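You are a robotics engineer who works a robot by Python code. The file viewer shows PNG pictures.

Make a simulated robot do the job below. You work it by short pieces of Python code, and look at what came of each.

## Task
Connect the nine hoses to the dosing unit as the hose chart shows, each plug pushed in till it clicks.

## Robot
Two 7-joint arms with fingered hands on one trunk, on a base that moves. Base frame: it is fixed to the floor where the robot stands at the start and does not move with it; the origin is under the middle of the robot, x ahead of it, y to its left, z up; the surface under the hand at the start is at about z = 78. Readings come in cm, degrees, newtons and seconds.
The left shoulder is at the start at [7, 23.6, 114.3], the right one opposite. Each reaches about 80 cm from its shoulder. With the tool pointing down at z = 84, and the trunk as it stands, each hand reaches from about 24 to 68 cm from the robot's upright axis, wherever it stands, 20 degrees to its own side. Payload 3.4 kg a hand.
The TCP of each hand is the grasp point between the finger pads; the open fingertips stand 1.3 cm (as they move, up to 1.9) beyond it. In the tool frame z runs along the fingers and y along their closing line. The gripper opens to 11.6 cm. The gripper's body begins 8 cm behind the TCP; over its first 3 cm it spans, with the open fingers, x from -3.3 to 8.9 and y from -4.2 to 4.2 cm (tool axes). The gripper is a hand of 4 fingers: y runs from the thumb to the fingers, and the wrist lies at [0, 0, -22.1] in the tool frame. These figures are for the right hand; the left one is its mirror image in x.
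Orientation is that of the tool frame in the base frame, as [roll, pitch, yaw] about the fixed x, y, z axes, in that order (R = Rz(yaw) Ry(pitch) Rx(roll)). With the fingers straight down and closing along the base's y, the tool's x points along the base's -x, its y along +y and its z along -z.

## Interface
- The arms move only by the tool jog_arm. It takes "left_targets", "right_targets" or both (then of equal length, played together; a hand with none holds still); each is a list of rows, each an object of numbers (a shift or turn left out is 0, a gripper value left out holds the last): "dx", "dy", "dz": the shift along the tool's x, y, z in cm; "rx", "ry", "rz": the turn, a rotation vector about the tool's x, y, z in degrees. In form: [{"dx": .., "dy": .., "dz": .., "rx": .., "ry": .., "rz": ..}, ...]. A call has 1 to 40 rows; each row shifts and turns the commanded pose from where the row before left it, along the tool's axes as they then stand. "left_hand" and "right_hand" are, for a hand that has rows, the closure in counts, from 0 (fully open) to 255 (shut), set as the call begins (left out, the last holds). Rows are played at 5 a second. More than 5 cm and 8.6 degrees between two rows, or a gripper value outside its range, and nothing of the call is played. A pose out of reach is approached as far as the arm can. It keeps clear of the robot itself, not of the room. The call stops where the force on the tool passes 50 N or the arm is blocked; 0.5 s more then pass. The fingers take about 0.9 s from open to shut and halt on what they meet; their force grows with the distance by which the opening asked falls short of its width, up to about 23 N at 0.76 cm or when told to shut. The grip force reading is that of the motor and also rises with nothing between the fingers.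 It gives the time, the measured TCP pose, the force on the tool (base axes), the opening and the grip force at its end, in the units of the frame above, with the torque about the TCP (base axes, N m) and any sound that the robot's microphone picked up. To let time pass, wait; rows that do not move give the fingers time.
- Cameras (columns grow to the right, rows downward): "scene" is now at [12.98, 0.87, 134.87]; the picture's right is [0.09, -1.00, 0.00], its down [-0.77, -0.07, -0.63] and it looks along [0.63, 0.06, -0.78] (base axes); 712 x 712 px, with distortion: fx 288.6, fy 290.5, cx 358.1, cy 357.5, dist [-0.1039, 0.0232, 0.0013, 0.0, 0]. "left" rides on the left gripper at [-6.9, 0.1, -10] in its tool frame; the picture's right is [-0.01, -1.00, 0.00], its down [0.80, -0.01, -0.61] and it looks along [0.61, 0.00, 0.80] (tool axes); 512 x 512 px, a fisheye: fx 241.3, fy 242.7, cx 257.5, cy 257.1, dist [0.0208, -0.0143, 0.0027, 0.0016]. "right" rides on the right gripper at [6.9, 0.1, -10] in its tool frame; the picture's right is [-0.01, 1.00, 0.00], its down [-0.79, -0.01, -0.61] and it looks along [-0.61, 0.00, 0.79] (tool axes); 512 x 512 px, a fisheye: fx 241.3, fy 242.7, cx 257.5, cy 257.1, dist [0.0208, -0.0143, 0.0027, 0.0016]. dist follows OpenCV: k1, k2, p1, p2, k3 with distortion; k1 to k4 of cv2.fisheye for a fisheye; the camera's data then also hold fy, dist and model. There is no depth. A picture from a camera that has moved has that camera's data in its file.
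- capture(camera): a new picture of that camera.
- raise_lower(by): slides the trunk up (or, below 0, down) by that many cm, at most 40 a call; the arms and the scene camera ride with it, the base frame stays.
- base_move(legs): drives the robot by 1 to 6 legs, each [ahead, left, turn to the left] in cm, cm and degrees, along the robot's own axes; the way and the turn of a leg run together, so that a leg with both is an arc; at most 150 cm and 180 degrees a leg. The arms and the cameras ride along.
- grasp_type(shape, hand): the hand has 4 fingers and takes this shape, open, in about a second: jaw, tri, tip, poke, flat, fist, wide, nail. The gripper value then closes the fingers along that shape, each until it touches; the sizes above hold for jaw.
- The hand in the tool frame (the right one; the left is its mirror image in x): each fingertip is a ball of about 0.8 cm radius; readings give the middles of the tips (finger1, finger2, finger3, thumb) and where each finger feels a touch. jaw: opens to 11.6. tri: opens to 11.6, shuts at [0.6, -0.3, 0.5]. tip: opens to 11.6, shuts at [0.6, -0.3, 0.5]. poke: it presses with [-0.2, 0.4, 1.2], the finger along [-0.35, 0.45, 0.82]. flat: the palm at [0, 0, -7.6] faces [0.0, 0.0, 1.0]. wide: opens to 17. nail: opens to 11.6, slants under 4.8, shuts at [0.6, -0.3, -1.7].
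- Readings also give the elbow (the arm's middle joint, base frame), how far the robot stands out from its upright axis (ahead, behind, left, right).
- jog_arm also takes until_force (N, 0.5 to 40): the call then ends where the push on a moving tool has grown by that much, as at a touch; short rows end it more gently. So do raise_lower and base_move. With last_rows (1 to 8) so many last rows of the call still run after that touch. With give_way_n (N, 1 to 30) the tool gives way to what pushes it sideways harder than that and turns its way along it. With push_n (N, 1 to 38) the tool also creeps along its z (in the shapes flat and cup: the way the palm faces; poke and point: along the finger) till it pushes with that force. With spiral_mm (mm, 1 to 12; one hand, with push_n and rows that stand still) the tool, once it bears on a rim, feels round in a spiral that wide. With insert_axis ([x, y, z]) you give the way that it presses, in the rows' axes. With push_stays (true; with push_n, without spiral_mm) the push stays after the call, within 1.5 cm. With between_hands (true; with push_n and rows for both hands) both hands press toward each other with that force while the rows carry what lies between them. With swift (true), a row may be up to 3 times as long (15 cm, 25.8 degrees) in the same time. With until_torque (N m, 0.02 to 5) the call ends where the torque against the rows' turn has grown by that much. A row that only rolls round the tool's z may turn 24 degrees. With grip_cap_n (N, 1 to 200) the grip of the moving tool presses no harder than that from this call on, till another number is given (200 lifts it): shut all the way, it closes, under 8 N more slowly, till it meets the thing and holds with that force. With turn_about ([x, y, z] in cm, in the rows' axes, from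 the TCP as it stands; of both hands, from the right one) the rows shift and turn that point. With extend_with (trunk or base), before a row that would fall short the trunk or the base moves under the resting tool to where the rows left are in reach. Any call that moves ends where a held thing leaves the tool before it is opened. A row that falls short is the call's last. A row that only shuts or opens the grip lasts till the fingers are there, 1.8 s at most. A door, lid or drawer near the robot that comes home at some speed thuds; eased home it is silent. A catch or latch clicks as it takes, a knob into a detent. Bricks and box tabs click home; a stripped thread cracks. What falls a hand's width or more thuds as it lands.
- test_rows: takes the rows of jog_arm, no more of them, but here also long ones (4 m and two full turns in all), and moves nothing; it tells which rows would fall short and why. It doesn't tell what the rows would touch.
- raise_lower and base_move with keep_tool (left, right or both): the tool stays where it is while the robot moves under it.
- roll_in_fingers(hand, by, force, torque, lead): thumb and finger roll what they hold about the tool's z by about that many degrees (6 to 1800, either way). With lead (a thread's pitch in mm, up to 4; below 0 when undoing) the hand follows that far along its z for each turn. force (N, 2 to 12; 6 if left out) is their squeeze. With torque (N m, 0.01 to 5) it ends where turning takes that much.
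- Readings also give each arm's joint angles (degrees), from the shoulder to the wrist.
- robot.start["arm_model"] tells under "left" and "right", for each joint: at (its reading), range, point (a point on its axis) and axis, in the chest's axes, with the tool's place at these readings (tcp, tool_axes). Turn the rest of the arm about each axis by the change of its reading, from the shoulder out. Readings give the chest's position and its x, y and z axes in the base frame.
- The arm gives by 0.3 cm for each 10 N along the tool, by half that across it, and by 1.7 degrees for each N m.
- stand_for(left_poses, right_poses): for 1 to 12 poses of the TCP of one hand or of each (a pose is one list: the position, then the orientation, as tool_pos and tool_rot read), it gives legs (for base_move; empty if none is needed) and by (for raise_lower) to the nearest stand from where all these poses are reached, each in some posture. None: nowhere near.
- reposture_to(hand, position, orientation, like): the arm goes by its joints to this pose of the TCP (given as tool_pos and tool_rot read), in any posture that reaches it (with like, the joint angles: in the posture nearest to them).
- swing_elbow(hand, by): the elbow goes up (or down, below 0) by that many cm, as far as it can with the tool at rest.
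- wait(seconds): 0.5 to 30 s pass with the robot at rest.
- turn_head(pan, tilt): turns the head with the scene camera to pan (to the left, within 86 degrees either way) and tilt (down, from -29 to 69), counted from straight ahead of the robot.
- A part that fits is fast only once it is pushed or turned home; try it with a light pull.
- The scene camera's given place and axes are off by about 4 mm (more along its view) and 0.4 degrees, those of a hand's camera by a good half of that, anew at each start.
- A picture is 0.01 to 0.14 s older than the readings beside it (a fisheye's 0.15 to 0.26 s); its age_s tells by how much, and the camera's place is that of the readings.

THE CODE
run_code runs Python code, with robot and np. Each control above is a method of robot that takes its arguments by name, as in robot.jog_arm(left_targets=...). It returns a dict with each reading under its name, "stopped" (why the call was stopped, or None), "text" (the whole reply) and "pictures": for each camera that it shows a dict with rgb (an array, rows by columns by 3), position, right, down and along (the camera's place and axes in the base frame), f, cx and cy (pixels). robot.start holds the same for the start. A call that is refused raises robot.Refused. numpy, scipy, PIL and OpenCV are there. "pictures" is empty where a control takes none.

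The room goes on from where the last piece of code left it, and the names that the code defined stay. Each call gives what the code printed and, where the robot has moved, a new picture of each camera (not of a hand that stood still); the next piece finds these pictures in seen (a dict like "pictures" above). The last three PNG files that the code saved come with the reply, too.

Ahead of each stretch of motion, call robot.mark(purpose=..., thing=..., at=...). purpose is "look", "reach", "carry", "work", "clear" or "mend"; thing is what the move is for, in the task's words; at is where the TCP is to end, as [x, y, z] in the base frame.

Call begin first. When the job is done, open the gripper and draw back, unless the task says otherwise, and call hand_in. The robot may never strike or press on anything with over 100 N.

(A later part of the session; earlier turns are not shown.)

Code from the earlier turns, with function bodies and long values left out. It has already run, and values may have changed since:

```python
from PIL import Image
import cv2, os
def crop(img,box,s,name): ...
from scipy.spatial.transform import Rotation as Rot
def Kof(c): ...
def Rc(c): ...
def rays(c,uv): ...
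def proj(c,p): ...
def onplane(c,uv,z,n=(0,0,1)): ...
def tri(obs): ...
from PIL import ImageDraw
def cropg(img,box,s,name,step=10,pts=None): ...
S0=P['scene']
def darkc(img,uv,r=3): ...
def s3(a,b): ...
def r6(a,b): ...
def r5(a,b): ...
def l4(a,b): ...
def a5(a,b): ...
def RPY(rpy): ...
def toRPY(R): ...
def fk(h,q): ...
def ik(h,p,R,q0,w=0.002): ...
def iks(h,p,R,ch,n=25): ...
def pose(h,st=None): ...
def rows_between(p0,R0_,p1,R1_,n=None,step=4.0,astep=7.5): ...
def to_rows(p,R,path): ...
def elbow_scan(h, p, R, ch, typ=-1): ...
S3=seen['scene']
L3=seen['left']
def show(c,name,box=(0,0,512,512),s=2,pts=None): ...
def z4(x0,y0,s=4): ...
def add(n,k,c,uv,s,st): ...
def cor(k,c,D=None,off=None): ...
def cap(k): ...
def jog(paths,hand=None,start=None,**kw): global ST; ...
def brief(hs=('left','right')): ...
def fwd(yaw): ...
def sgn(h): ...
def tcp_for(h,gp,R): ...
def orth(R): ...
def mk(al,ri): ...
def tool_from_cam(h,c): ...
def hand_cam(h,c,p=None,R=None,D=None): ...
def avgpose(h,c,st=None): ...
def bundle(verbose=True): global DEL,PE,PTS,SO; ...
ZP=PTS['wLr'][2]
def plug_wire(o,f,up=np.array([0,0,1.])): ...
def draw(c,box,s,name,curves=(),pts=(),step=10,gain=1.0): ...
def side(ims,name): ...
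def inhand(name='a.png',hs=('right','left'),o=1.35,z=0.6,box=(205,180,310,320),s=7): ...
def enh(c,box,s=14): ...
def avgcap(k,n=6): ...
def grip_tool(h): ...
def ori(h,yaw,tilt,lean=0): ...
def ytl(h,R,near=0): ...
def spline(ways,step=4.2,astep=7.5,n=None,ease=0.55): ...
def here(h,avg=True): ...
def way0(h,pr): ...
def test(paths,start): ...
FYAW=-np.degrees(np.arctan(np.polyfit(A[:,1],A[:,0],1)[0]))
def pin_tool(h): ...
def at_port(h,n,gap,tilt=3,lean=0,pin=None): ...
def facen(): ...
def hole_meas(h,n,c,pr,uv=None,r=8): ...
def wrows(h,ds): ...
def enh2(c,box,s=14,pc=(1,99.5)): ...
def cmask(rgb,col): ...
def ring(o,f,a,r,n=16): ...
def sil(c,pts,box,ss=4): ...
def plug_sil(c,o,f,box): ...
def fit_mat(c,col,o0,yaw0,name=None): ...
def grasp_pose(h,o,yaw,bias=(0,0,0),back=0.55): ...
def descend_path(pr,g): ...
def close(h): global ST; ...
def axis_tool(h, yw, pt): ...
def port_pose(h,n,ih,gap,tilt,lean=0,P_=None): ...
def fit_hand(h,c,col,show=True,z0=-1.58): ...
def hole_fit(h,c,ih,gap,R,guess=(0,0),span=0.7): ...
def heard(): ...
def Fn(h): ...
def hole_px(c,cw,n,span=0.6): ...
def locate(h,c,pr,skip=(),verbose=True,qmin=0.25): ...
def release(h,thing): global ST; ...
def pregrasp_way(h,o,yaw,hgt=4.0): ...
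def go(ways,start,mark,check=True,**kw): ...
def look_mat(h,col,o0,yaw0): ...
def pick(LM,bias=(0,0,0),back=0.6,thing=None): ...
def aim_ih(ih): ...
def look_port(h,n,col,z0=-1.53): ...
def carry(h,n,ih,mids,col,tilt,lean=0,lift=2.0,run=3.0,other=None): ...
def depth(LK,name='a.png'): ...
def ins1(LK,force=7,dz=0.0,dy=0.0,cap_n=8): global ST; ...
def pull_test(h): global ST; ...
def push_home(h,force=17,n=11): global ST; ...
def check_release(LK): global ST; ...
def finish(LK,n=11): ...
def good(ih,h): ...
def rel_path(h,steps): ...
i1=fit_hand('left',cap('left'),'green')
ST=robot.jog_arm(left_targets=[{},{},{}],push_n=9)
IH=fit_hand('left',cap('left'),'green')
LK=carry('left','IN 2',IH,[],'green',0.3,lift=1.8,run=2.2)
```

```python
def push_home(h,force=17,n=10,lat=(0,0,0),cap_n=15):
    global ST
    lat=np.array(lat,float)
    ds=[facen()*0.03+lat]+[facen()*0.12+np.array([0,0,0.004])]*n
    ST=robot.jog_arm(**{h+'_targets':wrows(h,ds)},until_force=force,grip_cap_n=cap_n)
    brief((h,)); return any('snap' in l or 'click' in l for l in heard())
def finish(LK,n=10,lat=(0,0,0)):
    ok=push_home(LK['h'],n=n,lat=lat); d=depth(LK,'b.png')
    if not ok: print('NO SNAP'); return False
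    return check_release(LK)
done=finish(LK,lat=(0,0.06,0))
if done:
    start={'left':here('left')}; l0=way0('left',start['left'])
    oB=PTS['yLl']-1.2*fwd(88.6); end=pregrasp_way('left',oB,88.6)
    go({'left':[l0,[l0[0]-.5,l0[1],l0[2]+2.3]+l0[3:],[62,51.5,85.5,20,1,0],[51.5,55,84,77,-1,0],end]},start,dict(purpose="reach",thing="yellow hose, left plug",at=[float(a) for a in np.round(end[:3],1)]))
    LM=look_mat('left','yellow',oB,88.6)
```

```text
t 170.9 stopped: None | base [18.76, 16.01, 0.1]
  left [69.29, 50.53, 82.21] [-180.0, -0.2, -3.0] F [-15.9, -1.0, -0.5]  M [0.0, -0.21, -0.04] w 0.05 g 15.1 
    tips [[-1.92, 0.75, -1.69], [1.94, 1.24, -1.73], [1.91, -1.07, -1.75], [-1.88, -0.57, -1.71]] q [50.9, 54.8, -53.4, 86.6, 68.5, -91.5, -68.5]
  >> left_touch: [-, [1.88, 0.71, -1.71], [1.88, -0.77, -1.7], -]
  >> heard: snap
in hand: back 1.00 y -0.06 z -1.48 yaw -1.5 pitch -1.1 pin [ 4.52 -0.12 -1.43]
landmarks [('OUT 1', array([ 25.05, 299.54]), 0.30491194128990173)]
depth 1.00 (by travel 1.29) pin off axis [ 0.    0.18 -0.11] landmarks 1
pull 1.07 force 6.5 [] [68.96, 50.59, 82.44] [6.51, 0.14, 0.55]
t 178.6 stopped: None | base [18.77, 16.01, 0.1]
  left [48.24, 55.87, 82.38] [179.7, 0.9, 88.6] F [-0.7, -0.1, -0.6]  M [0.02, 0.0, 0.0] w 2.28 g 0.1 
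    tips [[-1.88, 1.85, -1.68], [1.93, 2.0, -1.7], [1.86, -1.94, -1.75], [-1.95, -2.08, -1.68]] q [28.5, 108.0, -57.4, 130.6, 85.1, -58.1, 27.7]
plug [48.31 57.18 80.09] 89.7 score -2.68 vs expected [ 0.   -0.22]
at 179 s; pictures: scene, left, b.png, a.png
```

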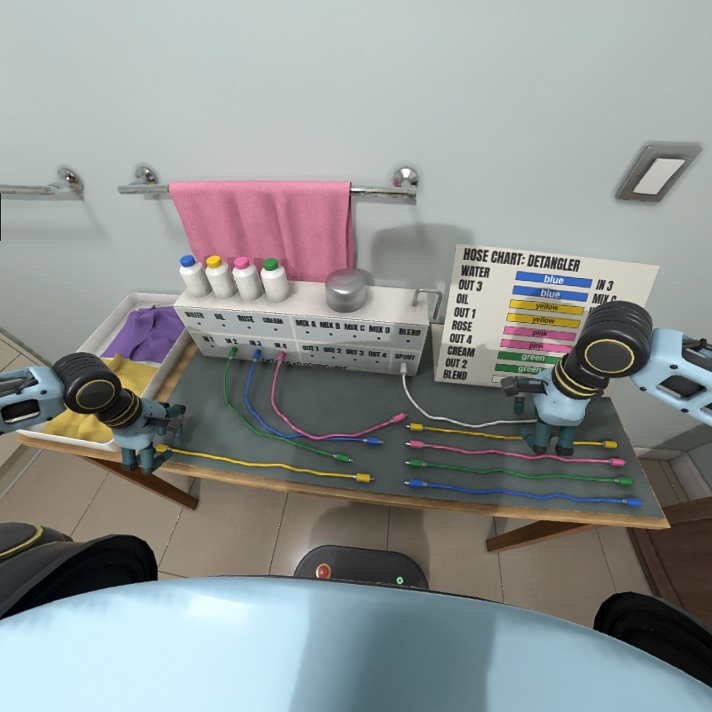

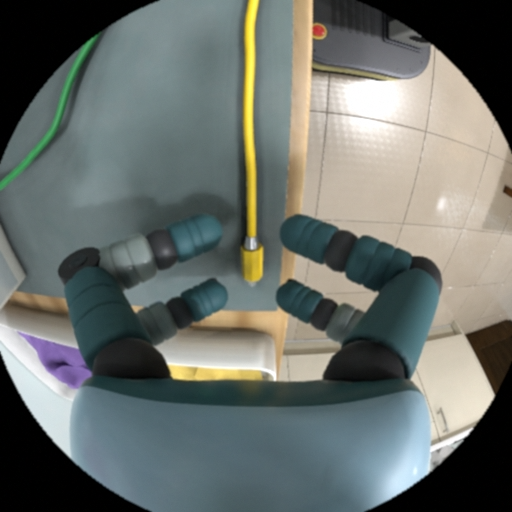

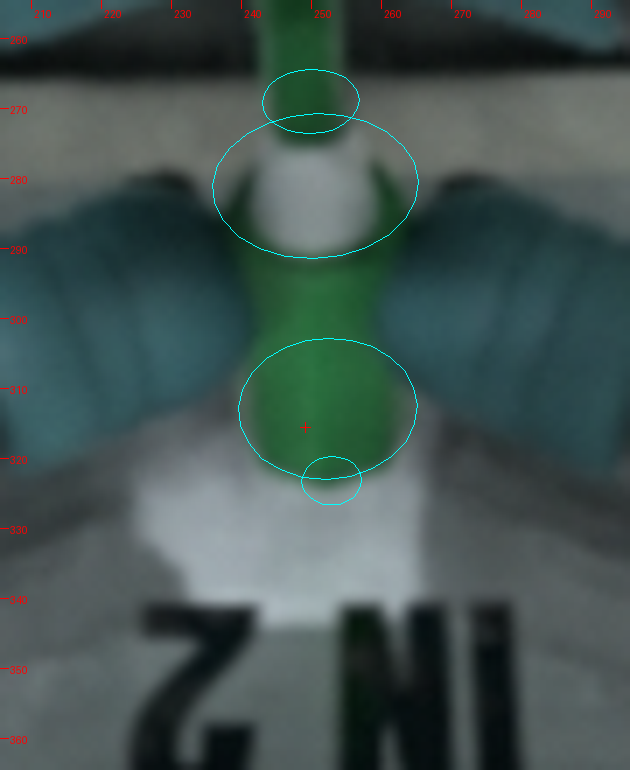

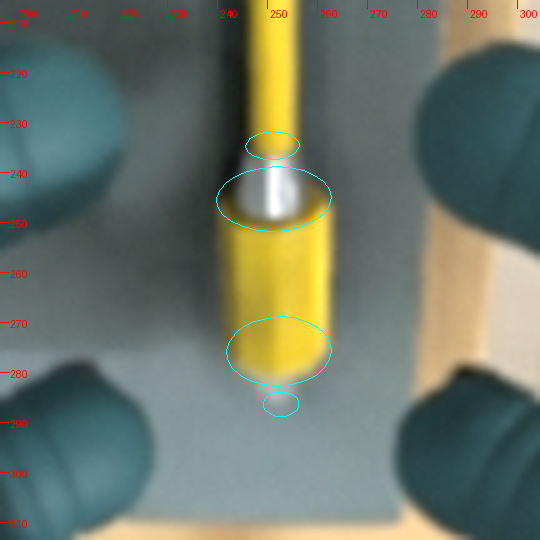

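```python
def pull_test(h):
    global ST
    f0=max(0,-Fn(h)); d=0.24+f0*0.046
    ST=robot.jog_arm(**{h+'_targets':wrows(h,[-facen()*d/2]*2)+[{},{}]})
    print('pull',round(d,2),'force',round(Fn(h),1),heard(),ST[h+'_tool_pos'],ST.get(h+'_mean force'))
    return Fn(h)
IH=pick(LM,(0.05,0,0),back=0.38,thing="yellow hose, left plug")
if good(IH,'left'):
    IH['im'].save('b.png')
    LK=carry('left','IN 1',IH,[[54.5,56.5,83.3,52,0,0]],'yellow',0.3)
```

```text
t 181.5 stopped: stopped in row 8 (left hand): the force on the tool changed by as much as was asked; the commanded pose now lies on the row's line, as far along as the tool got | base [18.77, 16.01, 0.1]
  left [48.45, 55.69, 78.44] [179.9, 1.2, 89.5] F [0.0, -0.4, -0.5]  M [-0.01, -0.05, 0.0] w 2.34 g 0.0 
    tips [[-1.92, 1.87, -1.85], [1.93, 2.0, -1.7], [1.9, -1.95, -1.89], [-1.95, -2.08, -1.68]] q [25.0, 102.5, -59.9, 127.0, 78.7, -55.2, 30.8]
  >> stopped in row 8 (left hand): the force on the tool changed by as much as was asked; the commanded pose now lies on the row's line, as far along as the tool got
t 183.4 stopped: None | base [18.77, 16.01, 0.1]
  left [48.44, 55.68, 78.42] [179.8, 1.2, 89.5] F [-0.9, 0.0, 0.9] [-0.42, 0.75, 2.32] M [0.01, 0.01, 0.03] w 0.0 g 4.8 
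    tips [[-1.83, 0.92, -1.73], [1.92, 1.23, -1.83], [1.92, -1.34, -1.79], [-1.92, -0.58, -1.62]] q [25.0, 102.4, -59.9, 127.0, 78.7, -55.2, 30.9]
  >> left_touch: [-, [1.81, 0.64, -1.75], [1.9, -0.68, -1.62], -]
in hand: back 0.51 y -0.06 z -1.58 yaw -5.6 pitch 2.3 pin [ 4.99 -0.36 -1.7 ]
t 189.5 stopped: None | base [18.77, 16.01, 0.1]
  left [66.55, 56.56, 81.97] [179.9, 0.0, -6.6] F [0.1, 0.1, -0.2]  M [0.01, -0.02, 0.02] w 0.0 g 4.5 
    tips [[-1.83, 0.92, -1.73], [1.92, 1.23, -1.83], [1.92, -1.34, -1.79], [-1.92, -0.58, -1.62]] q [42.3, 63.9, -45.7, 89.5, 71.1, -89.3, -78.7]
  >> left_touch: [-, [1.8, 0.7, -1.6], [1.9, -0.7, -1.53], -]
in hand: back 0.56 y -0.05 z -1.52 yaw -4.4 pitch 1.0 pin [ 4.96 -0.29 -1.57]
landmarks [('OUT 1', array([ 21.88, 327.93]), 0.25420865416526794)]
gap 1.42 offset (left,up) by map [0.05 0.17] seen [0.28 0.25] q 5.0 plug heading -0.8 pitch 1.0
at 189 s; pictures: scene, left, b.png, a.png
```

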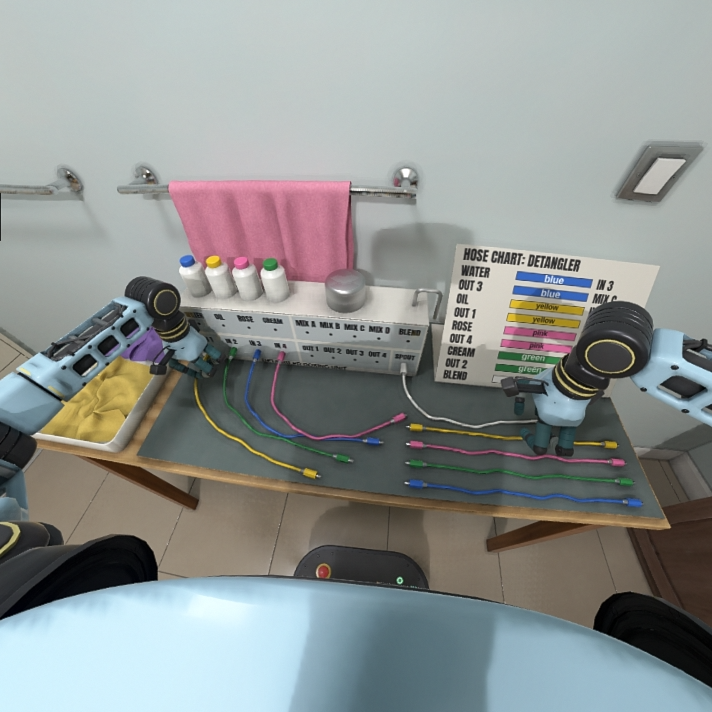

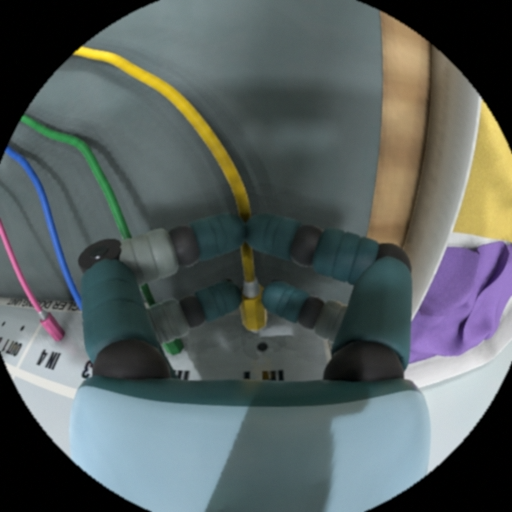

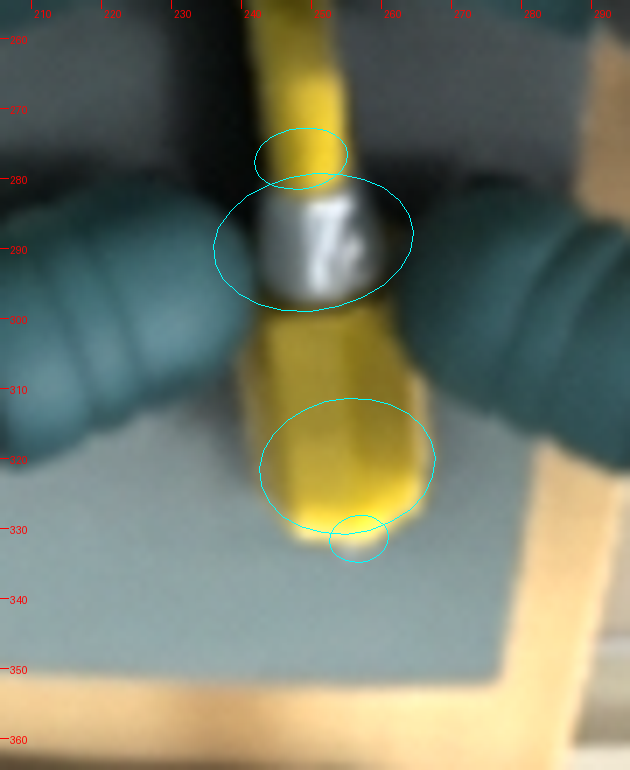

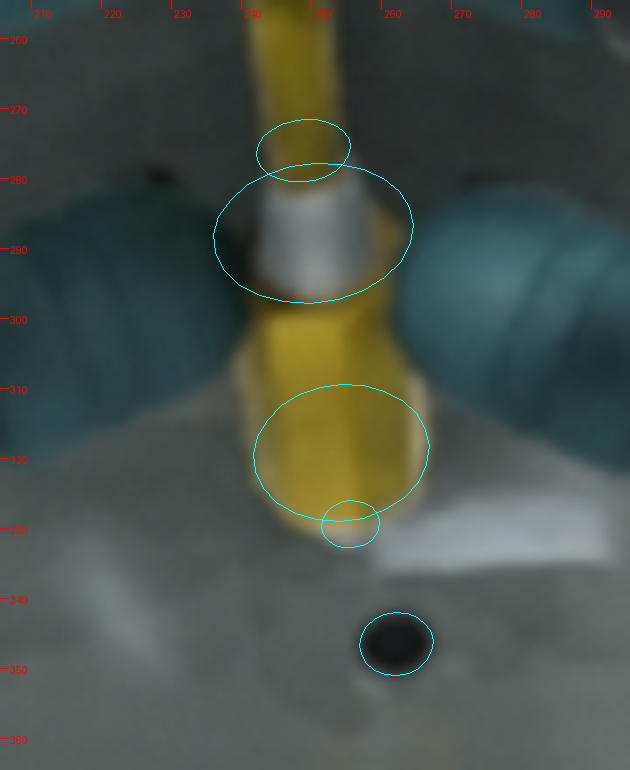

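```python
side([draw(cor('scene',S0),(10,255,190,385),4,None),draw(cor('scene',S3),(0,285,200,460),4,None)],'a.png')
for a,b in (((104,369),(115,447)),((24,352),(10,428))):
    print(tri([(cor('scene',S0),a),(cor('scene',S3),b)]))
c=cap('left'); cw=hand_cam('left',c,*avgpose('left',c))
for z in (83,84,85,86): print(z,onplane(cw,[(478,130),(470,200),(440,270)],z))
cw=hand_cam('left',L3,*tool_from_cam('left',L3))
for z in (83,84,85,86): print(z,onplane(cw,[(200,240),(280,239),(322,241)],z))
```

```text
(array([47.16, 69.07, 79.98]), [0.52, 0.65])
(array([46.49, 88.78, 85.4 ]), [1.04, 1.37])
83 [[60.24 67.78 83.  ]
 [63.9  68.31 83.  ]
 [68.58 67.86 83.  ]]
84 [[60.16 66.66 84.  ]
 [63.42 67.13 84.  ]
 [67.58 66.73 84.  ]]
85 [[60.09 65.53 85.  ]
 [62.93 65.94 85.  ]
 [66.57 65.59 85.  ]]
86 [[60.01 64.4  86.  ]
 [62.45 64.76 86.  ]
 [65.56 64.46 86.  ]]
83 [[66.2  66.86 83.  ]
 [55.29 66.65 83.  ]
 [49.42 66.87 83.  ]]
84 [[65.92 66.19 84.  ]
 [55.41 65.99 84.  ]
 [49.75 66.2  84.  ]]
85 [[65.63 65.53 85.  ]
 [55.52 65.33 85.  ]
 [50.08 65.53 85.  ]]
86 [[65.34 64.86 86.  ]
 [55.64 64.67 86.  ]
 [50.41 64.87 86.  ]]
at 189 s; pictures: a.png
```

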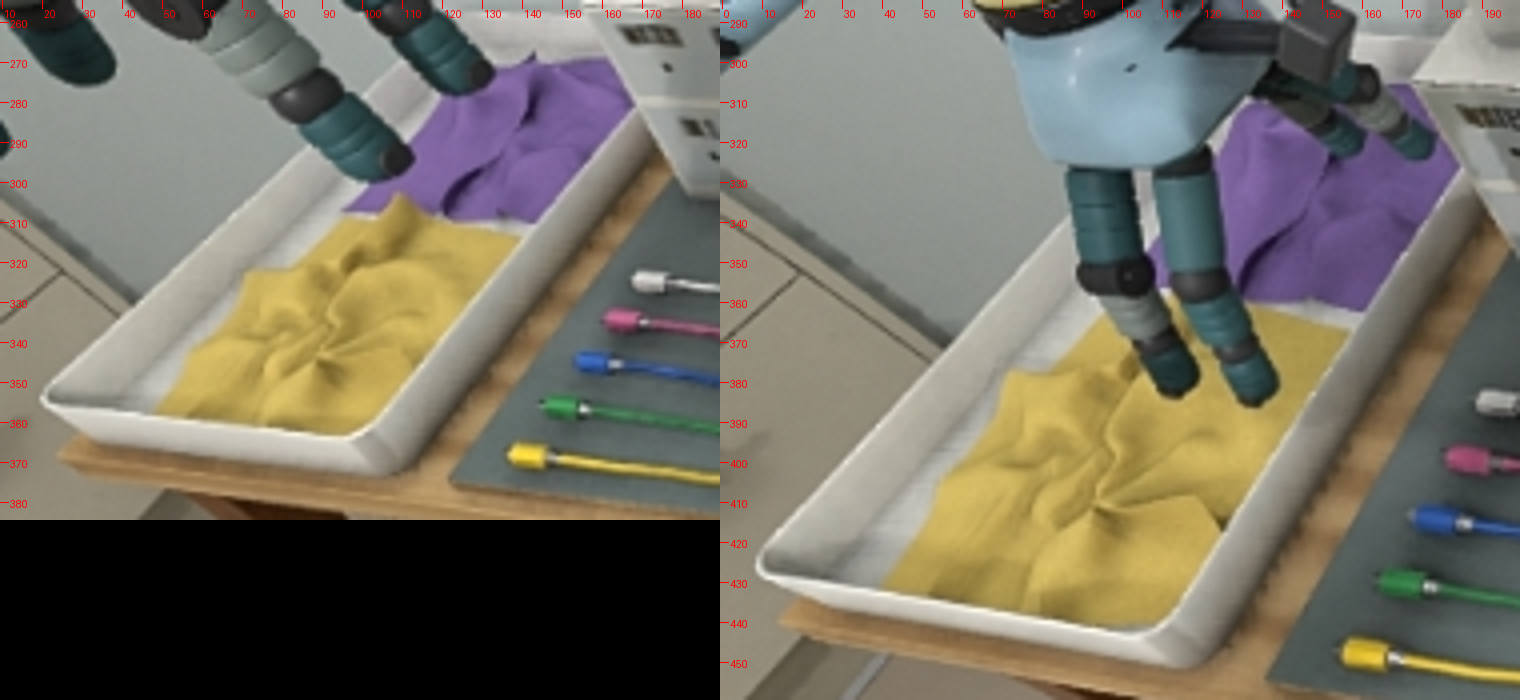

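```python
def ins1(LK,force=6,dz=0.03,dy=0.0,cap_n=7,dyaw=0.,dtilt=0.):
    global ST
    h=LK['h']; n_=facen(); lat=LK['lat']+[0,dy,dz]; gap=LK['gap']; e1=np.cross([0,0,1.],n_)
    a=max(0.2,gap-0.5)
    ds=np.cumsum([lat*0.6+n_*a*0.45,lat*0.4+n_*a*0.55,n_*0.25,n_*0.2,n_*0.15]+[n_*0.11]*10,0)
    p,R=pose(h); pin=LK['ih']['pin']; g=p+R@pin; path=[]
    for i,d in enumerate(ds):
        k=0.6 if i==0 else 1
        R1_=Rot.from_rotvec(np.radians(dyaw*k)*np.array([0,0,1.])).as_matrix()@Rot.from_rotvec(-np.radians(dtilt*k)*e1).as_matrix()@R
        path.append((g+d-R1_@pin,R1_))
    robot.mark(purpose="work",thing="%s hose plug into %s"%(LK['col'],LK['n']),at=(LK['pr'][0]+lat+n_*(gap+1.0)).round(1).tolist())
    jog({h:path},until_force=force,grip_cap_n=cap_n)
    brief((h,)); return depth(LK)
d=ins1(LK,dyaw=1.3,dtilt=0.3)
```

```text
t 192.3 stopped: stopped in row 12 (left hand): the force on the tool changed by as much as was asked; the commanded pose now lies on the row's line, as far along as the tool got | base [18.77, 16.0, 0.1]
  left [68.5, 56.71, 82.19] [180.0, -0.4, -5.7] F [-2.6, 0.7, -0.2]  M [-0.04, -0.07, -0.02] w 0.0 g 6.7 
    tips [[-1.96, 0.93, -1.57], [1.92, 1.23, -1.83], [1.81, -1.21, -1.74], [-1.92, -0.58, -1.62]] q [45.3, 60.0, -46.1, 84.0, 69.1, -90.5, -80.1]
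  >> left_touch: [-, [1.81, 0.68, -1.67], [1.83, -0.69, -1.65], -]
  >> stopped in row 12 (left hand): the force on the tool changed by as much as was asked; the commanded pose now lies on the row's line, as far along as the tool got
in hand: back 0.58 y -0.05 z -1.49 yaw -2.4 pitch 1.2 pin [ 4.93 -0.17 -1.56]
landmarks [('ROSE', array([ 47.9 , 419.33]), 0.4802890717983246)]
depth 0.53 (by travel 0.57) pin off axis [0.   0.15 0.08] landmarks 1
at 192 s; pictures: scene, left, a.png
```

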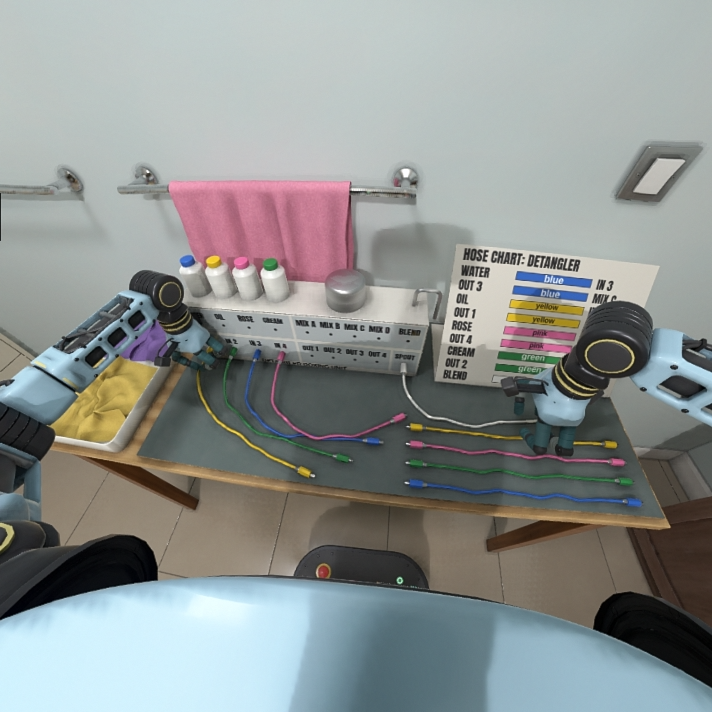

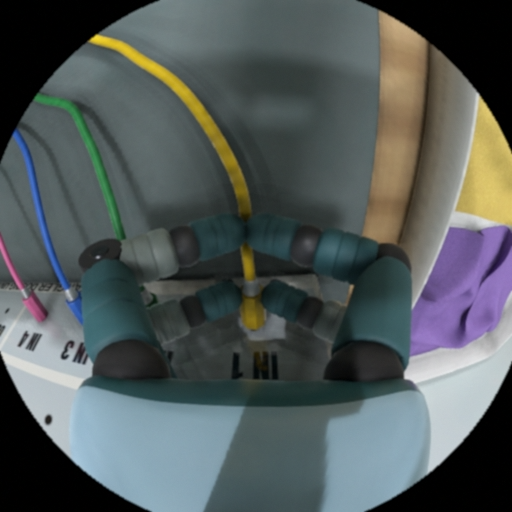

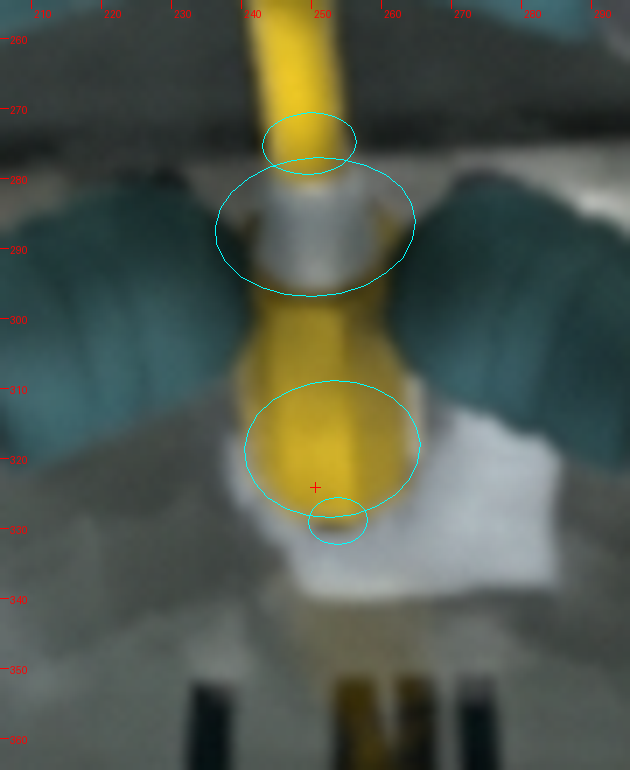

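```python
done=finish(LK,lat=(0,-0.06,0.02))
def ortho(c,xr,yr,z=None,res=0.08,name=None):
    z=ZP if z is None else z
    xs=np.arange(xr[1],xr[0],-res); ys=np.arange(yr[1],yr[0],-res); X,Y=np.meshgrid(xs,ys,indexing='ij')
    uv=proj(c,np.c_[X.ravel(),Y.ravel(),np.full(X.size,z)]).astype(np.float32).reshape(*X.shape,2)
    im=Image.fromarray(np.clip(cv2.remap(c['rgb'].astype(np.float32),uv[...,0],uv[...,1],cv2.INTER_CUBIC)*1.25,0,255).astype(np.uint8)); d=ImageDraw.Draw(im)
    for x in range(int(np.ceil(xr[0]/5))*5,int(xr[1]),5):
        v=(xr[1]-x)/res; d.text((2,v-5),str(x),fill=(255,0,0))
        for y in range(int(np.ceil(yr[0]/5))*5,int(yr[1]),5):
            u=(yr[1]-y)/res; d.line([u-2,v,u+2,v],fill=(255,255,255)); d.line([u,v-2,u,v+2],fill=(255,255,255))
    for y in range(int(np.ceil(yr[0]/5))*5,int(yr[1]),5): d.text(((yr[1]-y)/res-5,2),str(y),fill=(255,0,0))
    if name: im.save(name)
    return im
Sc=cor('scene',avgcap('scene',4)); ortho(Sc,(42,74),(-5,62),res=0.05,name='a.png')
```

```text
t 194.9 stopped: None | base [18.76, 16.0, 0.1]
  left [69.28, 56.67, 82.3] [180.0, -0.5, -5.6] F [-17.2, -0.1, 1.2]  M [-0.01, -0.31, 0.0] w 0.0 g 15.5 
    tips [[-1.91, 0.9, -1.76], [1.89, 1.09, -1.82], [1.92, -1.13, -1.81], [-1.86, -0.53, -1.69]] q [47.1, 57.7, -46.5, 80.9, 68.1, -91.1, -81.2]
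  >> left_touch: [-, [1.73, 0.73, -1.68], [1.88, -0.59, -1.71], -]
  >> heard: snap
in hand: back 0.83 y -0.05 z -1.49 yaw -3.8 pitch -0.3 pin [ 4.68 -0.24 -1.47]
landmarks [('ROSE', array([ 41.47, 412.36]), 0.49320465326309204)]
depth 1.02 (by travel 1.31) pin off axis [0.   0.15 0.1 ] landmarks 1
pull 1.03 force 1.6 [] [69.07, 56.64, 82.2] [1.63, 0.89, 2.13]
second pull 6.5 []
at 198 s; pictures: scene, left, b.png, a.png
```

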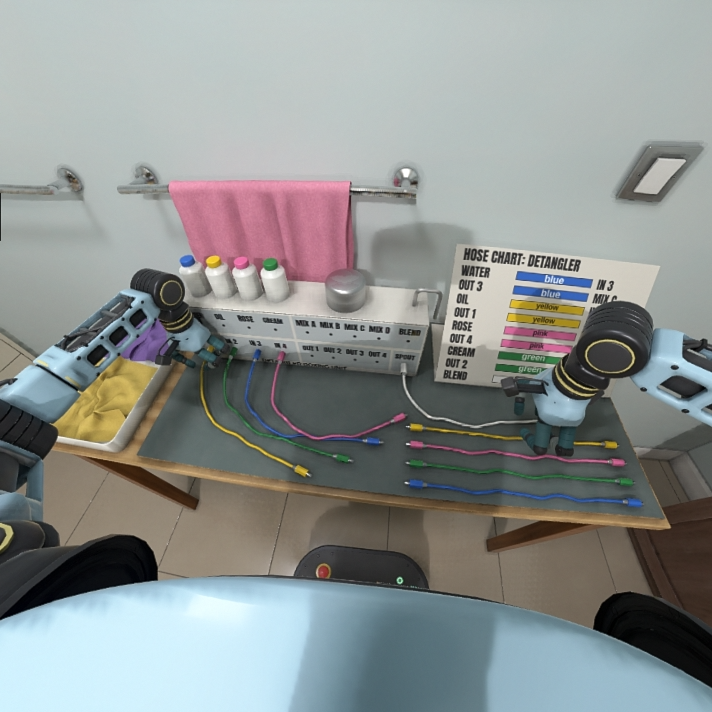

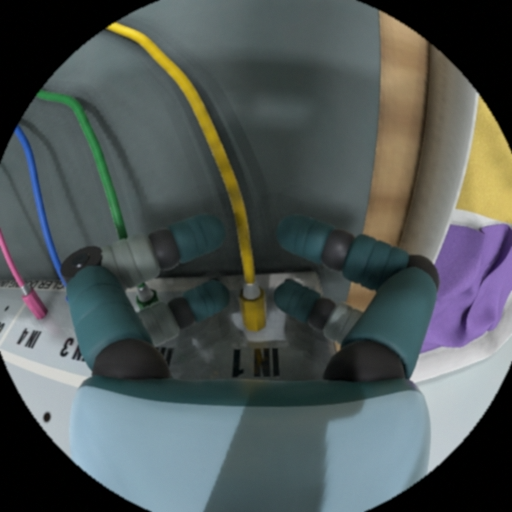

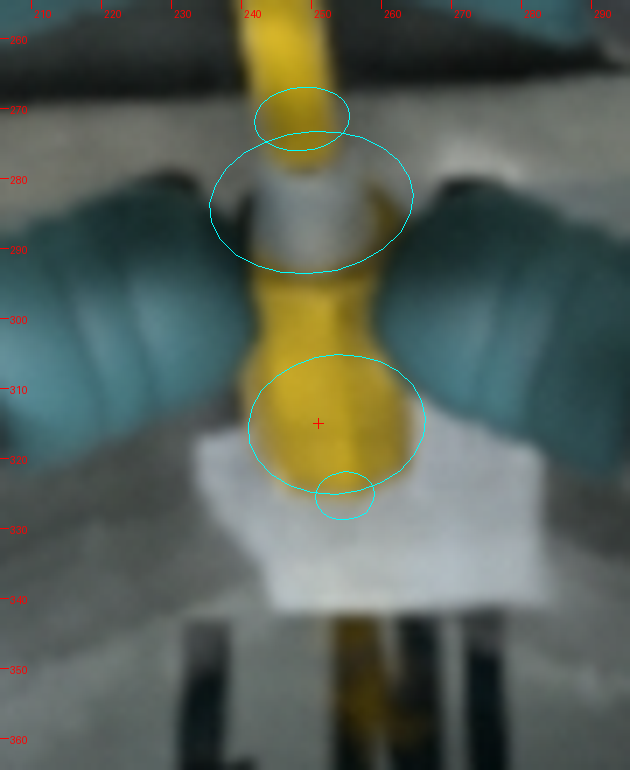

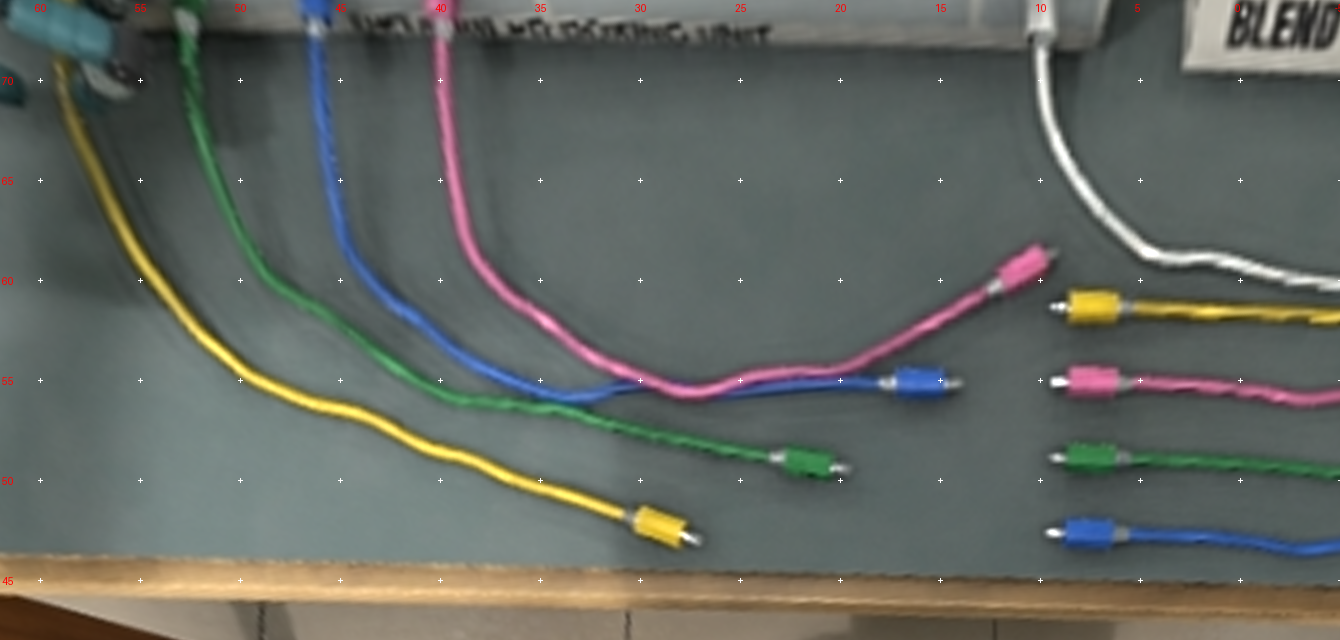

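```python
FE={}
for col,o,yw in (('yellow',(48.05,30.2),-107.4),('green',(51.1,22.8),-99),('blue',(54.9,17.3),-90.5),('pink',(60.0,11.9),-60.5)):
    FE[col]=(np.array([o[0],o[1],ZP]),yw)
start={'left':here('left')}; l0=way0('left',start['left'])
oB,yw=FE['yellow']; end=pregrasp_way('left',oB,yw)
go({'left':[l0,[l0[0]-.5,l0[1],l0[2]+2.3]+l0[3:],[63,52,86.5,-24,0,0],[51,35,84.5,-92,-1,0],end]},start,dict(purpose="reach",thing="yellow hose, free plug",at=[float(a) for a in np.round(end[:3],1)]))
LM=look_mat('left','yellow',oB,yw)
```

```text
t 202.9 stopped: None | base [18.77, 16.0, 0.1]
  left [48.3, 31.44, 82.61] [179.9, 1.3, -107.4] F [-0.2, -0.1, -0.2]  M [-0.01, -0.02, -0.06] w 2.32 g 0.1 
    tips [[-1.87, 1.95, -1.7], [1.87, 1.98, -1.72], [1.84, -1.96, -1.66], [-1.87, -2.06, -1.73]] q [39.9, 52.4, -64.3, 138.9, 58.0, -101.2, -120.8]
plug [48.13 30.29 80.09] -110.0 score -2.71 vs expected [0.08 0.09]
at 203 s; pictures: scene, left, a.png
```

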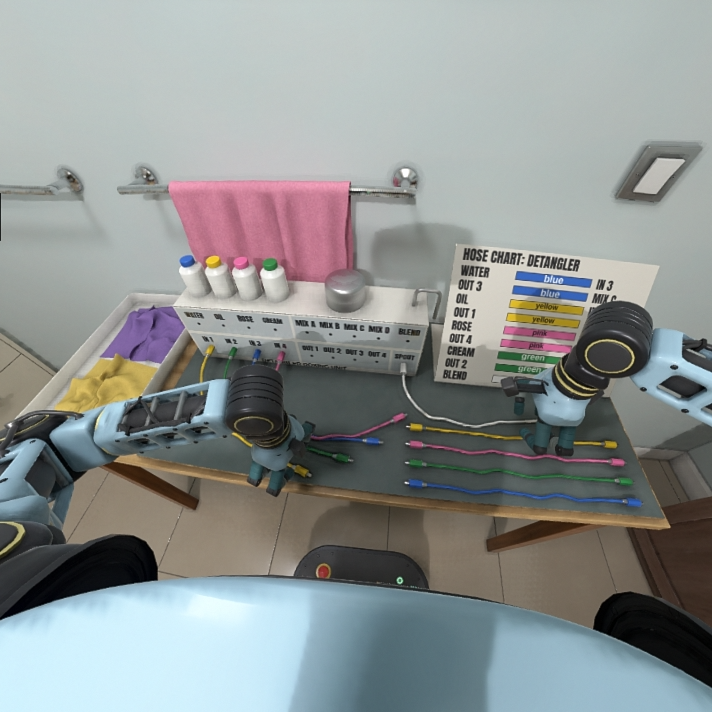

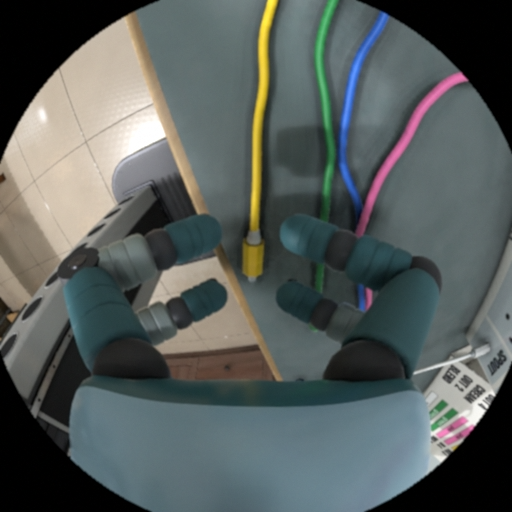

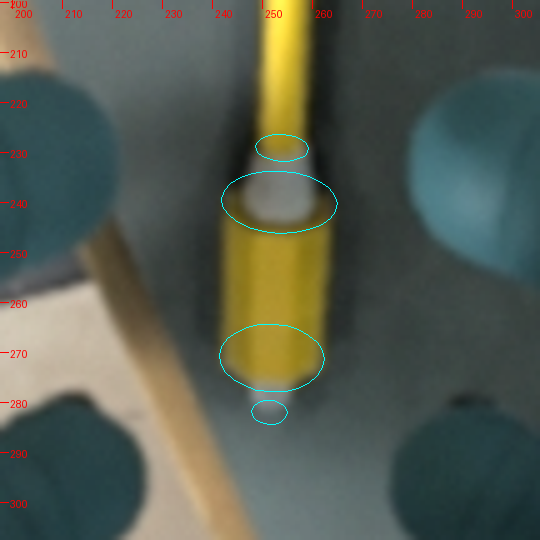

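```python
def pull_test(h):
    global ST
    f0=max(0,-Fn(h)); d=0.27+f0*0.048
    ST=robot.jog_arm(**{h+'_targets':wrows(h,[-facen()*d/2]*2)+[{},{}]})
    print('pull',round(d,2),'force',round(Fn(h),1),heard(),ST[h+'_tool_pos'],ST.get(h+'_mean force'))
    return Fn(h)
IH=pick(LM,(0.0,0,0),back=0.45,thing="yellow hose, free plug")
if good(IH,'left'):
    IH['im'].save('b.png')
    LK=carry('left','OIL',IH,[[53,39,87.5,-68,0,0]],'yellow',0.0)
```

```text
t 205.8 stopped: stopped in row 9 (left hand): the force on the tool changed by as much as was asked; the commanded pose now lies on the row's line, as far along as the tool got | base [18.77, 16.01, 0.1]
  left [48.66, 31.67, 78.43] [179.8, 0.8, -110.1] F [0.5, 0.0, 1.0]  M [-0.02, -0.02, 0.02] w 2.32 g 0.0 
    tips [[-1.87, 1.95, -1.7], [1.87, 1.98, -1.72], [1.84, -1.96, -1.66], [-1.87, -2.06, -1.73]] q [36.9, 53.2, -68.0, 134.4, 52.6, -94.8, -126.5]
  >> left_touch: [-, -, [2.29, -1.79, -0.79], -]
  >> stopped in row 9 (left hand): the force on the tool changed by as much as was asked; the commanded pose now lies on the row's line, as far along as the tool got
t 207.7 stopped: None | base [18.77, 16.01, 0.1]
  left [48.71, 31.61, 78.37] [179.9, 0.8, -110.1] F [0.6, -0.3, 3.0] [0.17, -0.03, 1.44] M [0.01, 0.03, 0.0] w 0.14 g 4.3 
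    tips [[-1.9, 0.79, -1.68], [1.87, 1.28, -1.82], [1.95, -1.22, -1.76], [-1.94, -0.77, -1.71]] q [36.8, 53.3, -68.1, 134.4, 52.4, -94.7, -126.6]
  >> left_touch: [-, [1.91, 0.71, -1.7], [1.94, -0.54, -1.69], [-1.59, -0.19, -1.21]]
in hand: back 0.67 y -0.05 z -1.58 yaw -0.0 pitch 1.3 pin [ 4.85 -0.05 -1.64]
t 214.3 stopped: None | base [18.77, 16.01, 0.1]
  left [66.64, 50.51, 89.84] [179.9, 0.1, -1.5] F [0.4, -0.6, -0.4]  M [0.04, 0.0, -0.01] w 0.11 g 5.1 
    tips [[-1.9, 0.79, -1.68], [1.87, 1.28, -1.82], [1.95, -1.22, -1.76], [-1.94, -0.77, -1.71]] q [49.9, 59.8, -42.8, 98.2, 72.4, -103.1, -63.2]
  >> left_touch: [-, [1.8, 0.68, -1.67], [1.91, -0.61, -1.59], -]
in hand: back 0.71 y -0.04 z -1.52 yaw -0.5 pitch 0.7 pin [ 4.81 -0.06 -1.56]
landmarks [('MIX A', array([ 37.6 , 318.68]), 0.37073689699172974)]
gap 1.33 offset (left,up) by map [-0.19  0.06] seen [0.  0.2] q 5.4 plug heading 0.4 pitch 0.6
at 214 s; pictures: scene, left, b.png, a.png
```

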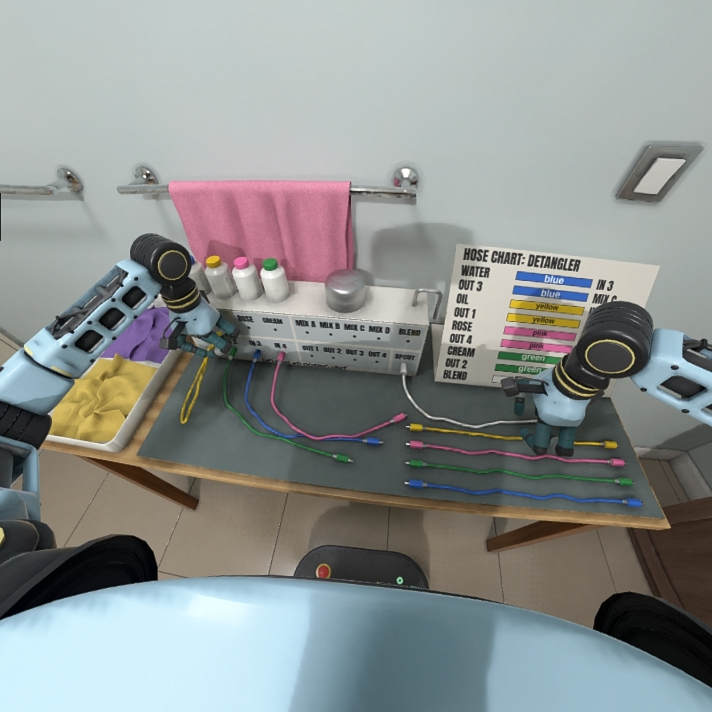

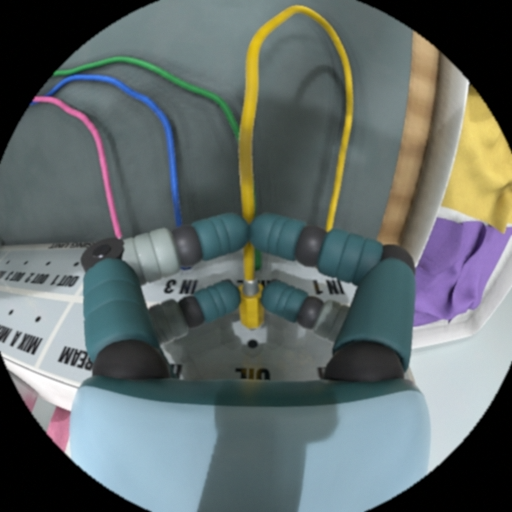

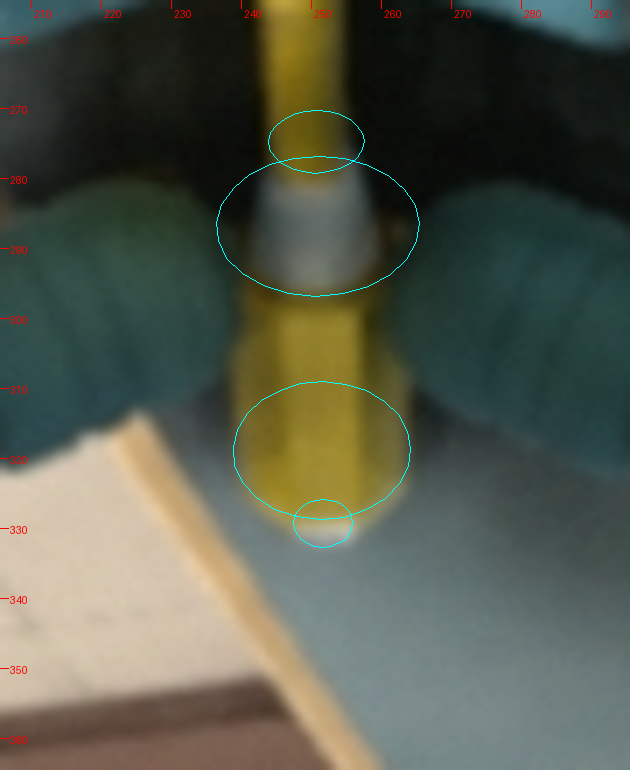

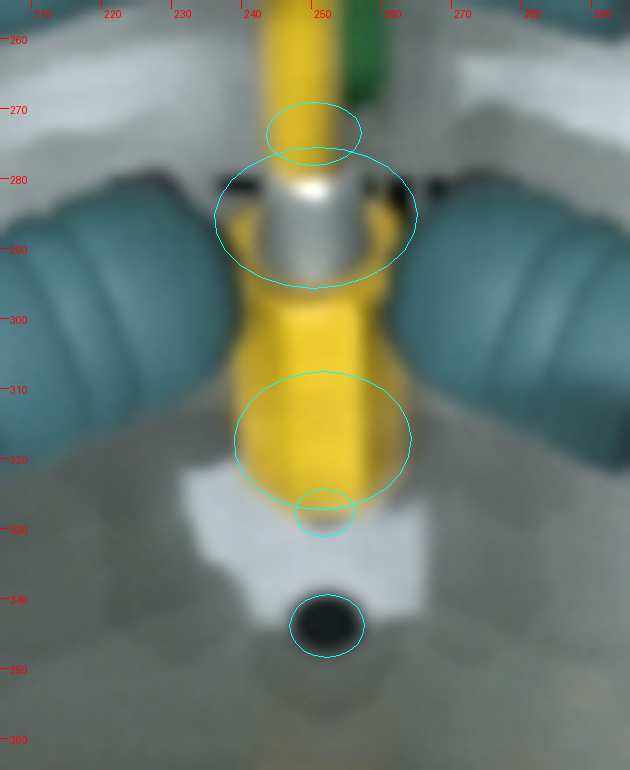

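```python
def look_port(h,n,col,z0=-1.52):
    c=avgcap(h,3); pr0=avgpose(h,c); ih=fit_hand(h,c,col,z0=z0); ih['h']=h
    pr,ob=locate(h,c,pr0,qmin=0.2)
    pinw=pr[0]+pr[1]@ih['pin']; d=PTS[n]-pinw; gap=d@facen(); latm=d-gap*facen()
    e1=np.cross([0,0,1.],facen()); e2=np.array([0,0,1.])
    off,q,cc,circ=hole_fit(h,c,ih,gap,pr[1],(latm@e1,latm@e2),0.42); lat=off[0]*e1+off[1]*e2; fw=pr[1]@ih['f']
    print('gap %.2f'%gap,'offset (left,up) by map',np.array([latm@e1,latm@e2]),'seen',off,'q %.1f'%q,'plug heading %.1f pitch %.1f'%(np.degrees(np.arctan2(fw[1],fw[0]))-FYAW,np.degrees(np.arcsin(fw[2]))))
    u0=251 if h=='left' else 262
    draw(hand_cam(h,c),(u0-45,255,u0+45,365),7,'a.png',plug_wire(ih['o'],ih['f'])+[circ],gain=1.3)
    return dict(pr=pr,pr0=pr0,ih=ih,Ph=pinw+gap*facen()+lat,gap=gap,lat=lat,n=n,h=h,col=col,fw=fw,q=q,nl=len(ob))
LK=look_port('left','OIL','yellow')
if LK['nl']>=2 and abs(LK['lat'][2]-0.15)<0.12:
    d=ins1(LK,dz=0.06)
```

```text
in hand: back 0.70 y -0.04 z -1.51 yaw -0.4 pitch 0.7 pin [ 4.82 -0.06 -1.55]
landmarks [('OIL', 0.28, 0.1), ('MIX A', 0.37, 0.2), ('OUT 1', 0.22, 0.2)] shift [-0.13 -0.18 -0.02 -0.02  0.02  0.  ]
gap 1.45 offset (left,up) by map [-0.    0.09] seen [0.   0.12] q 5.3 plug heading 0.3 pitch 0.6
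t 216.9 stopped: stopped in row 10 (left hand): the force on the tool changed by as much as was asked; the commanded pose now lies on the row's line, as far along as the tool got | base [18.77, 16.01, 0.1]
  left [68.37, 50.54, 89.93] [180.0, -0.3, -1.5] F [-2.6, -0.2, 0.2]  M [-0.04, 0.01, 0.02] w 0.03 g 7.2 
    tips [[-1.9, 0.79, -1.68], [1.87, 1.28, -1.82], [1.87, -1.24, -1.68], [-1.94, -0.77, -1.71]] q [52.5, 56.4, -43.7, 93.4, 70.5, -103.8, -65.1]
  >> left_touch: [-, [1.73, 0.69, -1.6], [1.85, -0.58, -1.59], -]
  >> stopped in row 10 (left hand): the force on the tool changed by as much as was asked; the commanded pose now lies on the row's line, as far along as the tool got
in hand: back 0.74 y -0.04 z -1.49 yaw -1.4 pitch 0.6 pin [ 4.78 -0.11 -1.52]
landmarks [('MIX A', array([ 27.78, 302.57]), 0.3293275237083435)]
depth 0.38 (by travel 0.30) pin off axis [0.01 0.26 0.06] landmarks 1
at 217 s; pictures: scene, left, a.png
```

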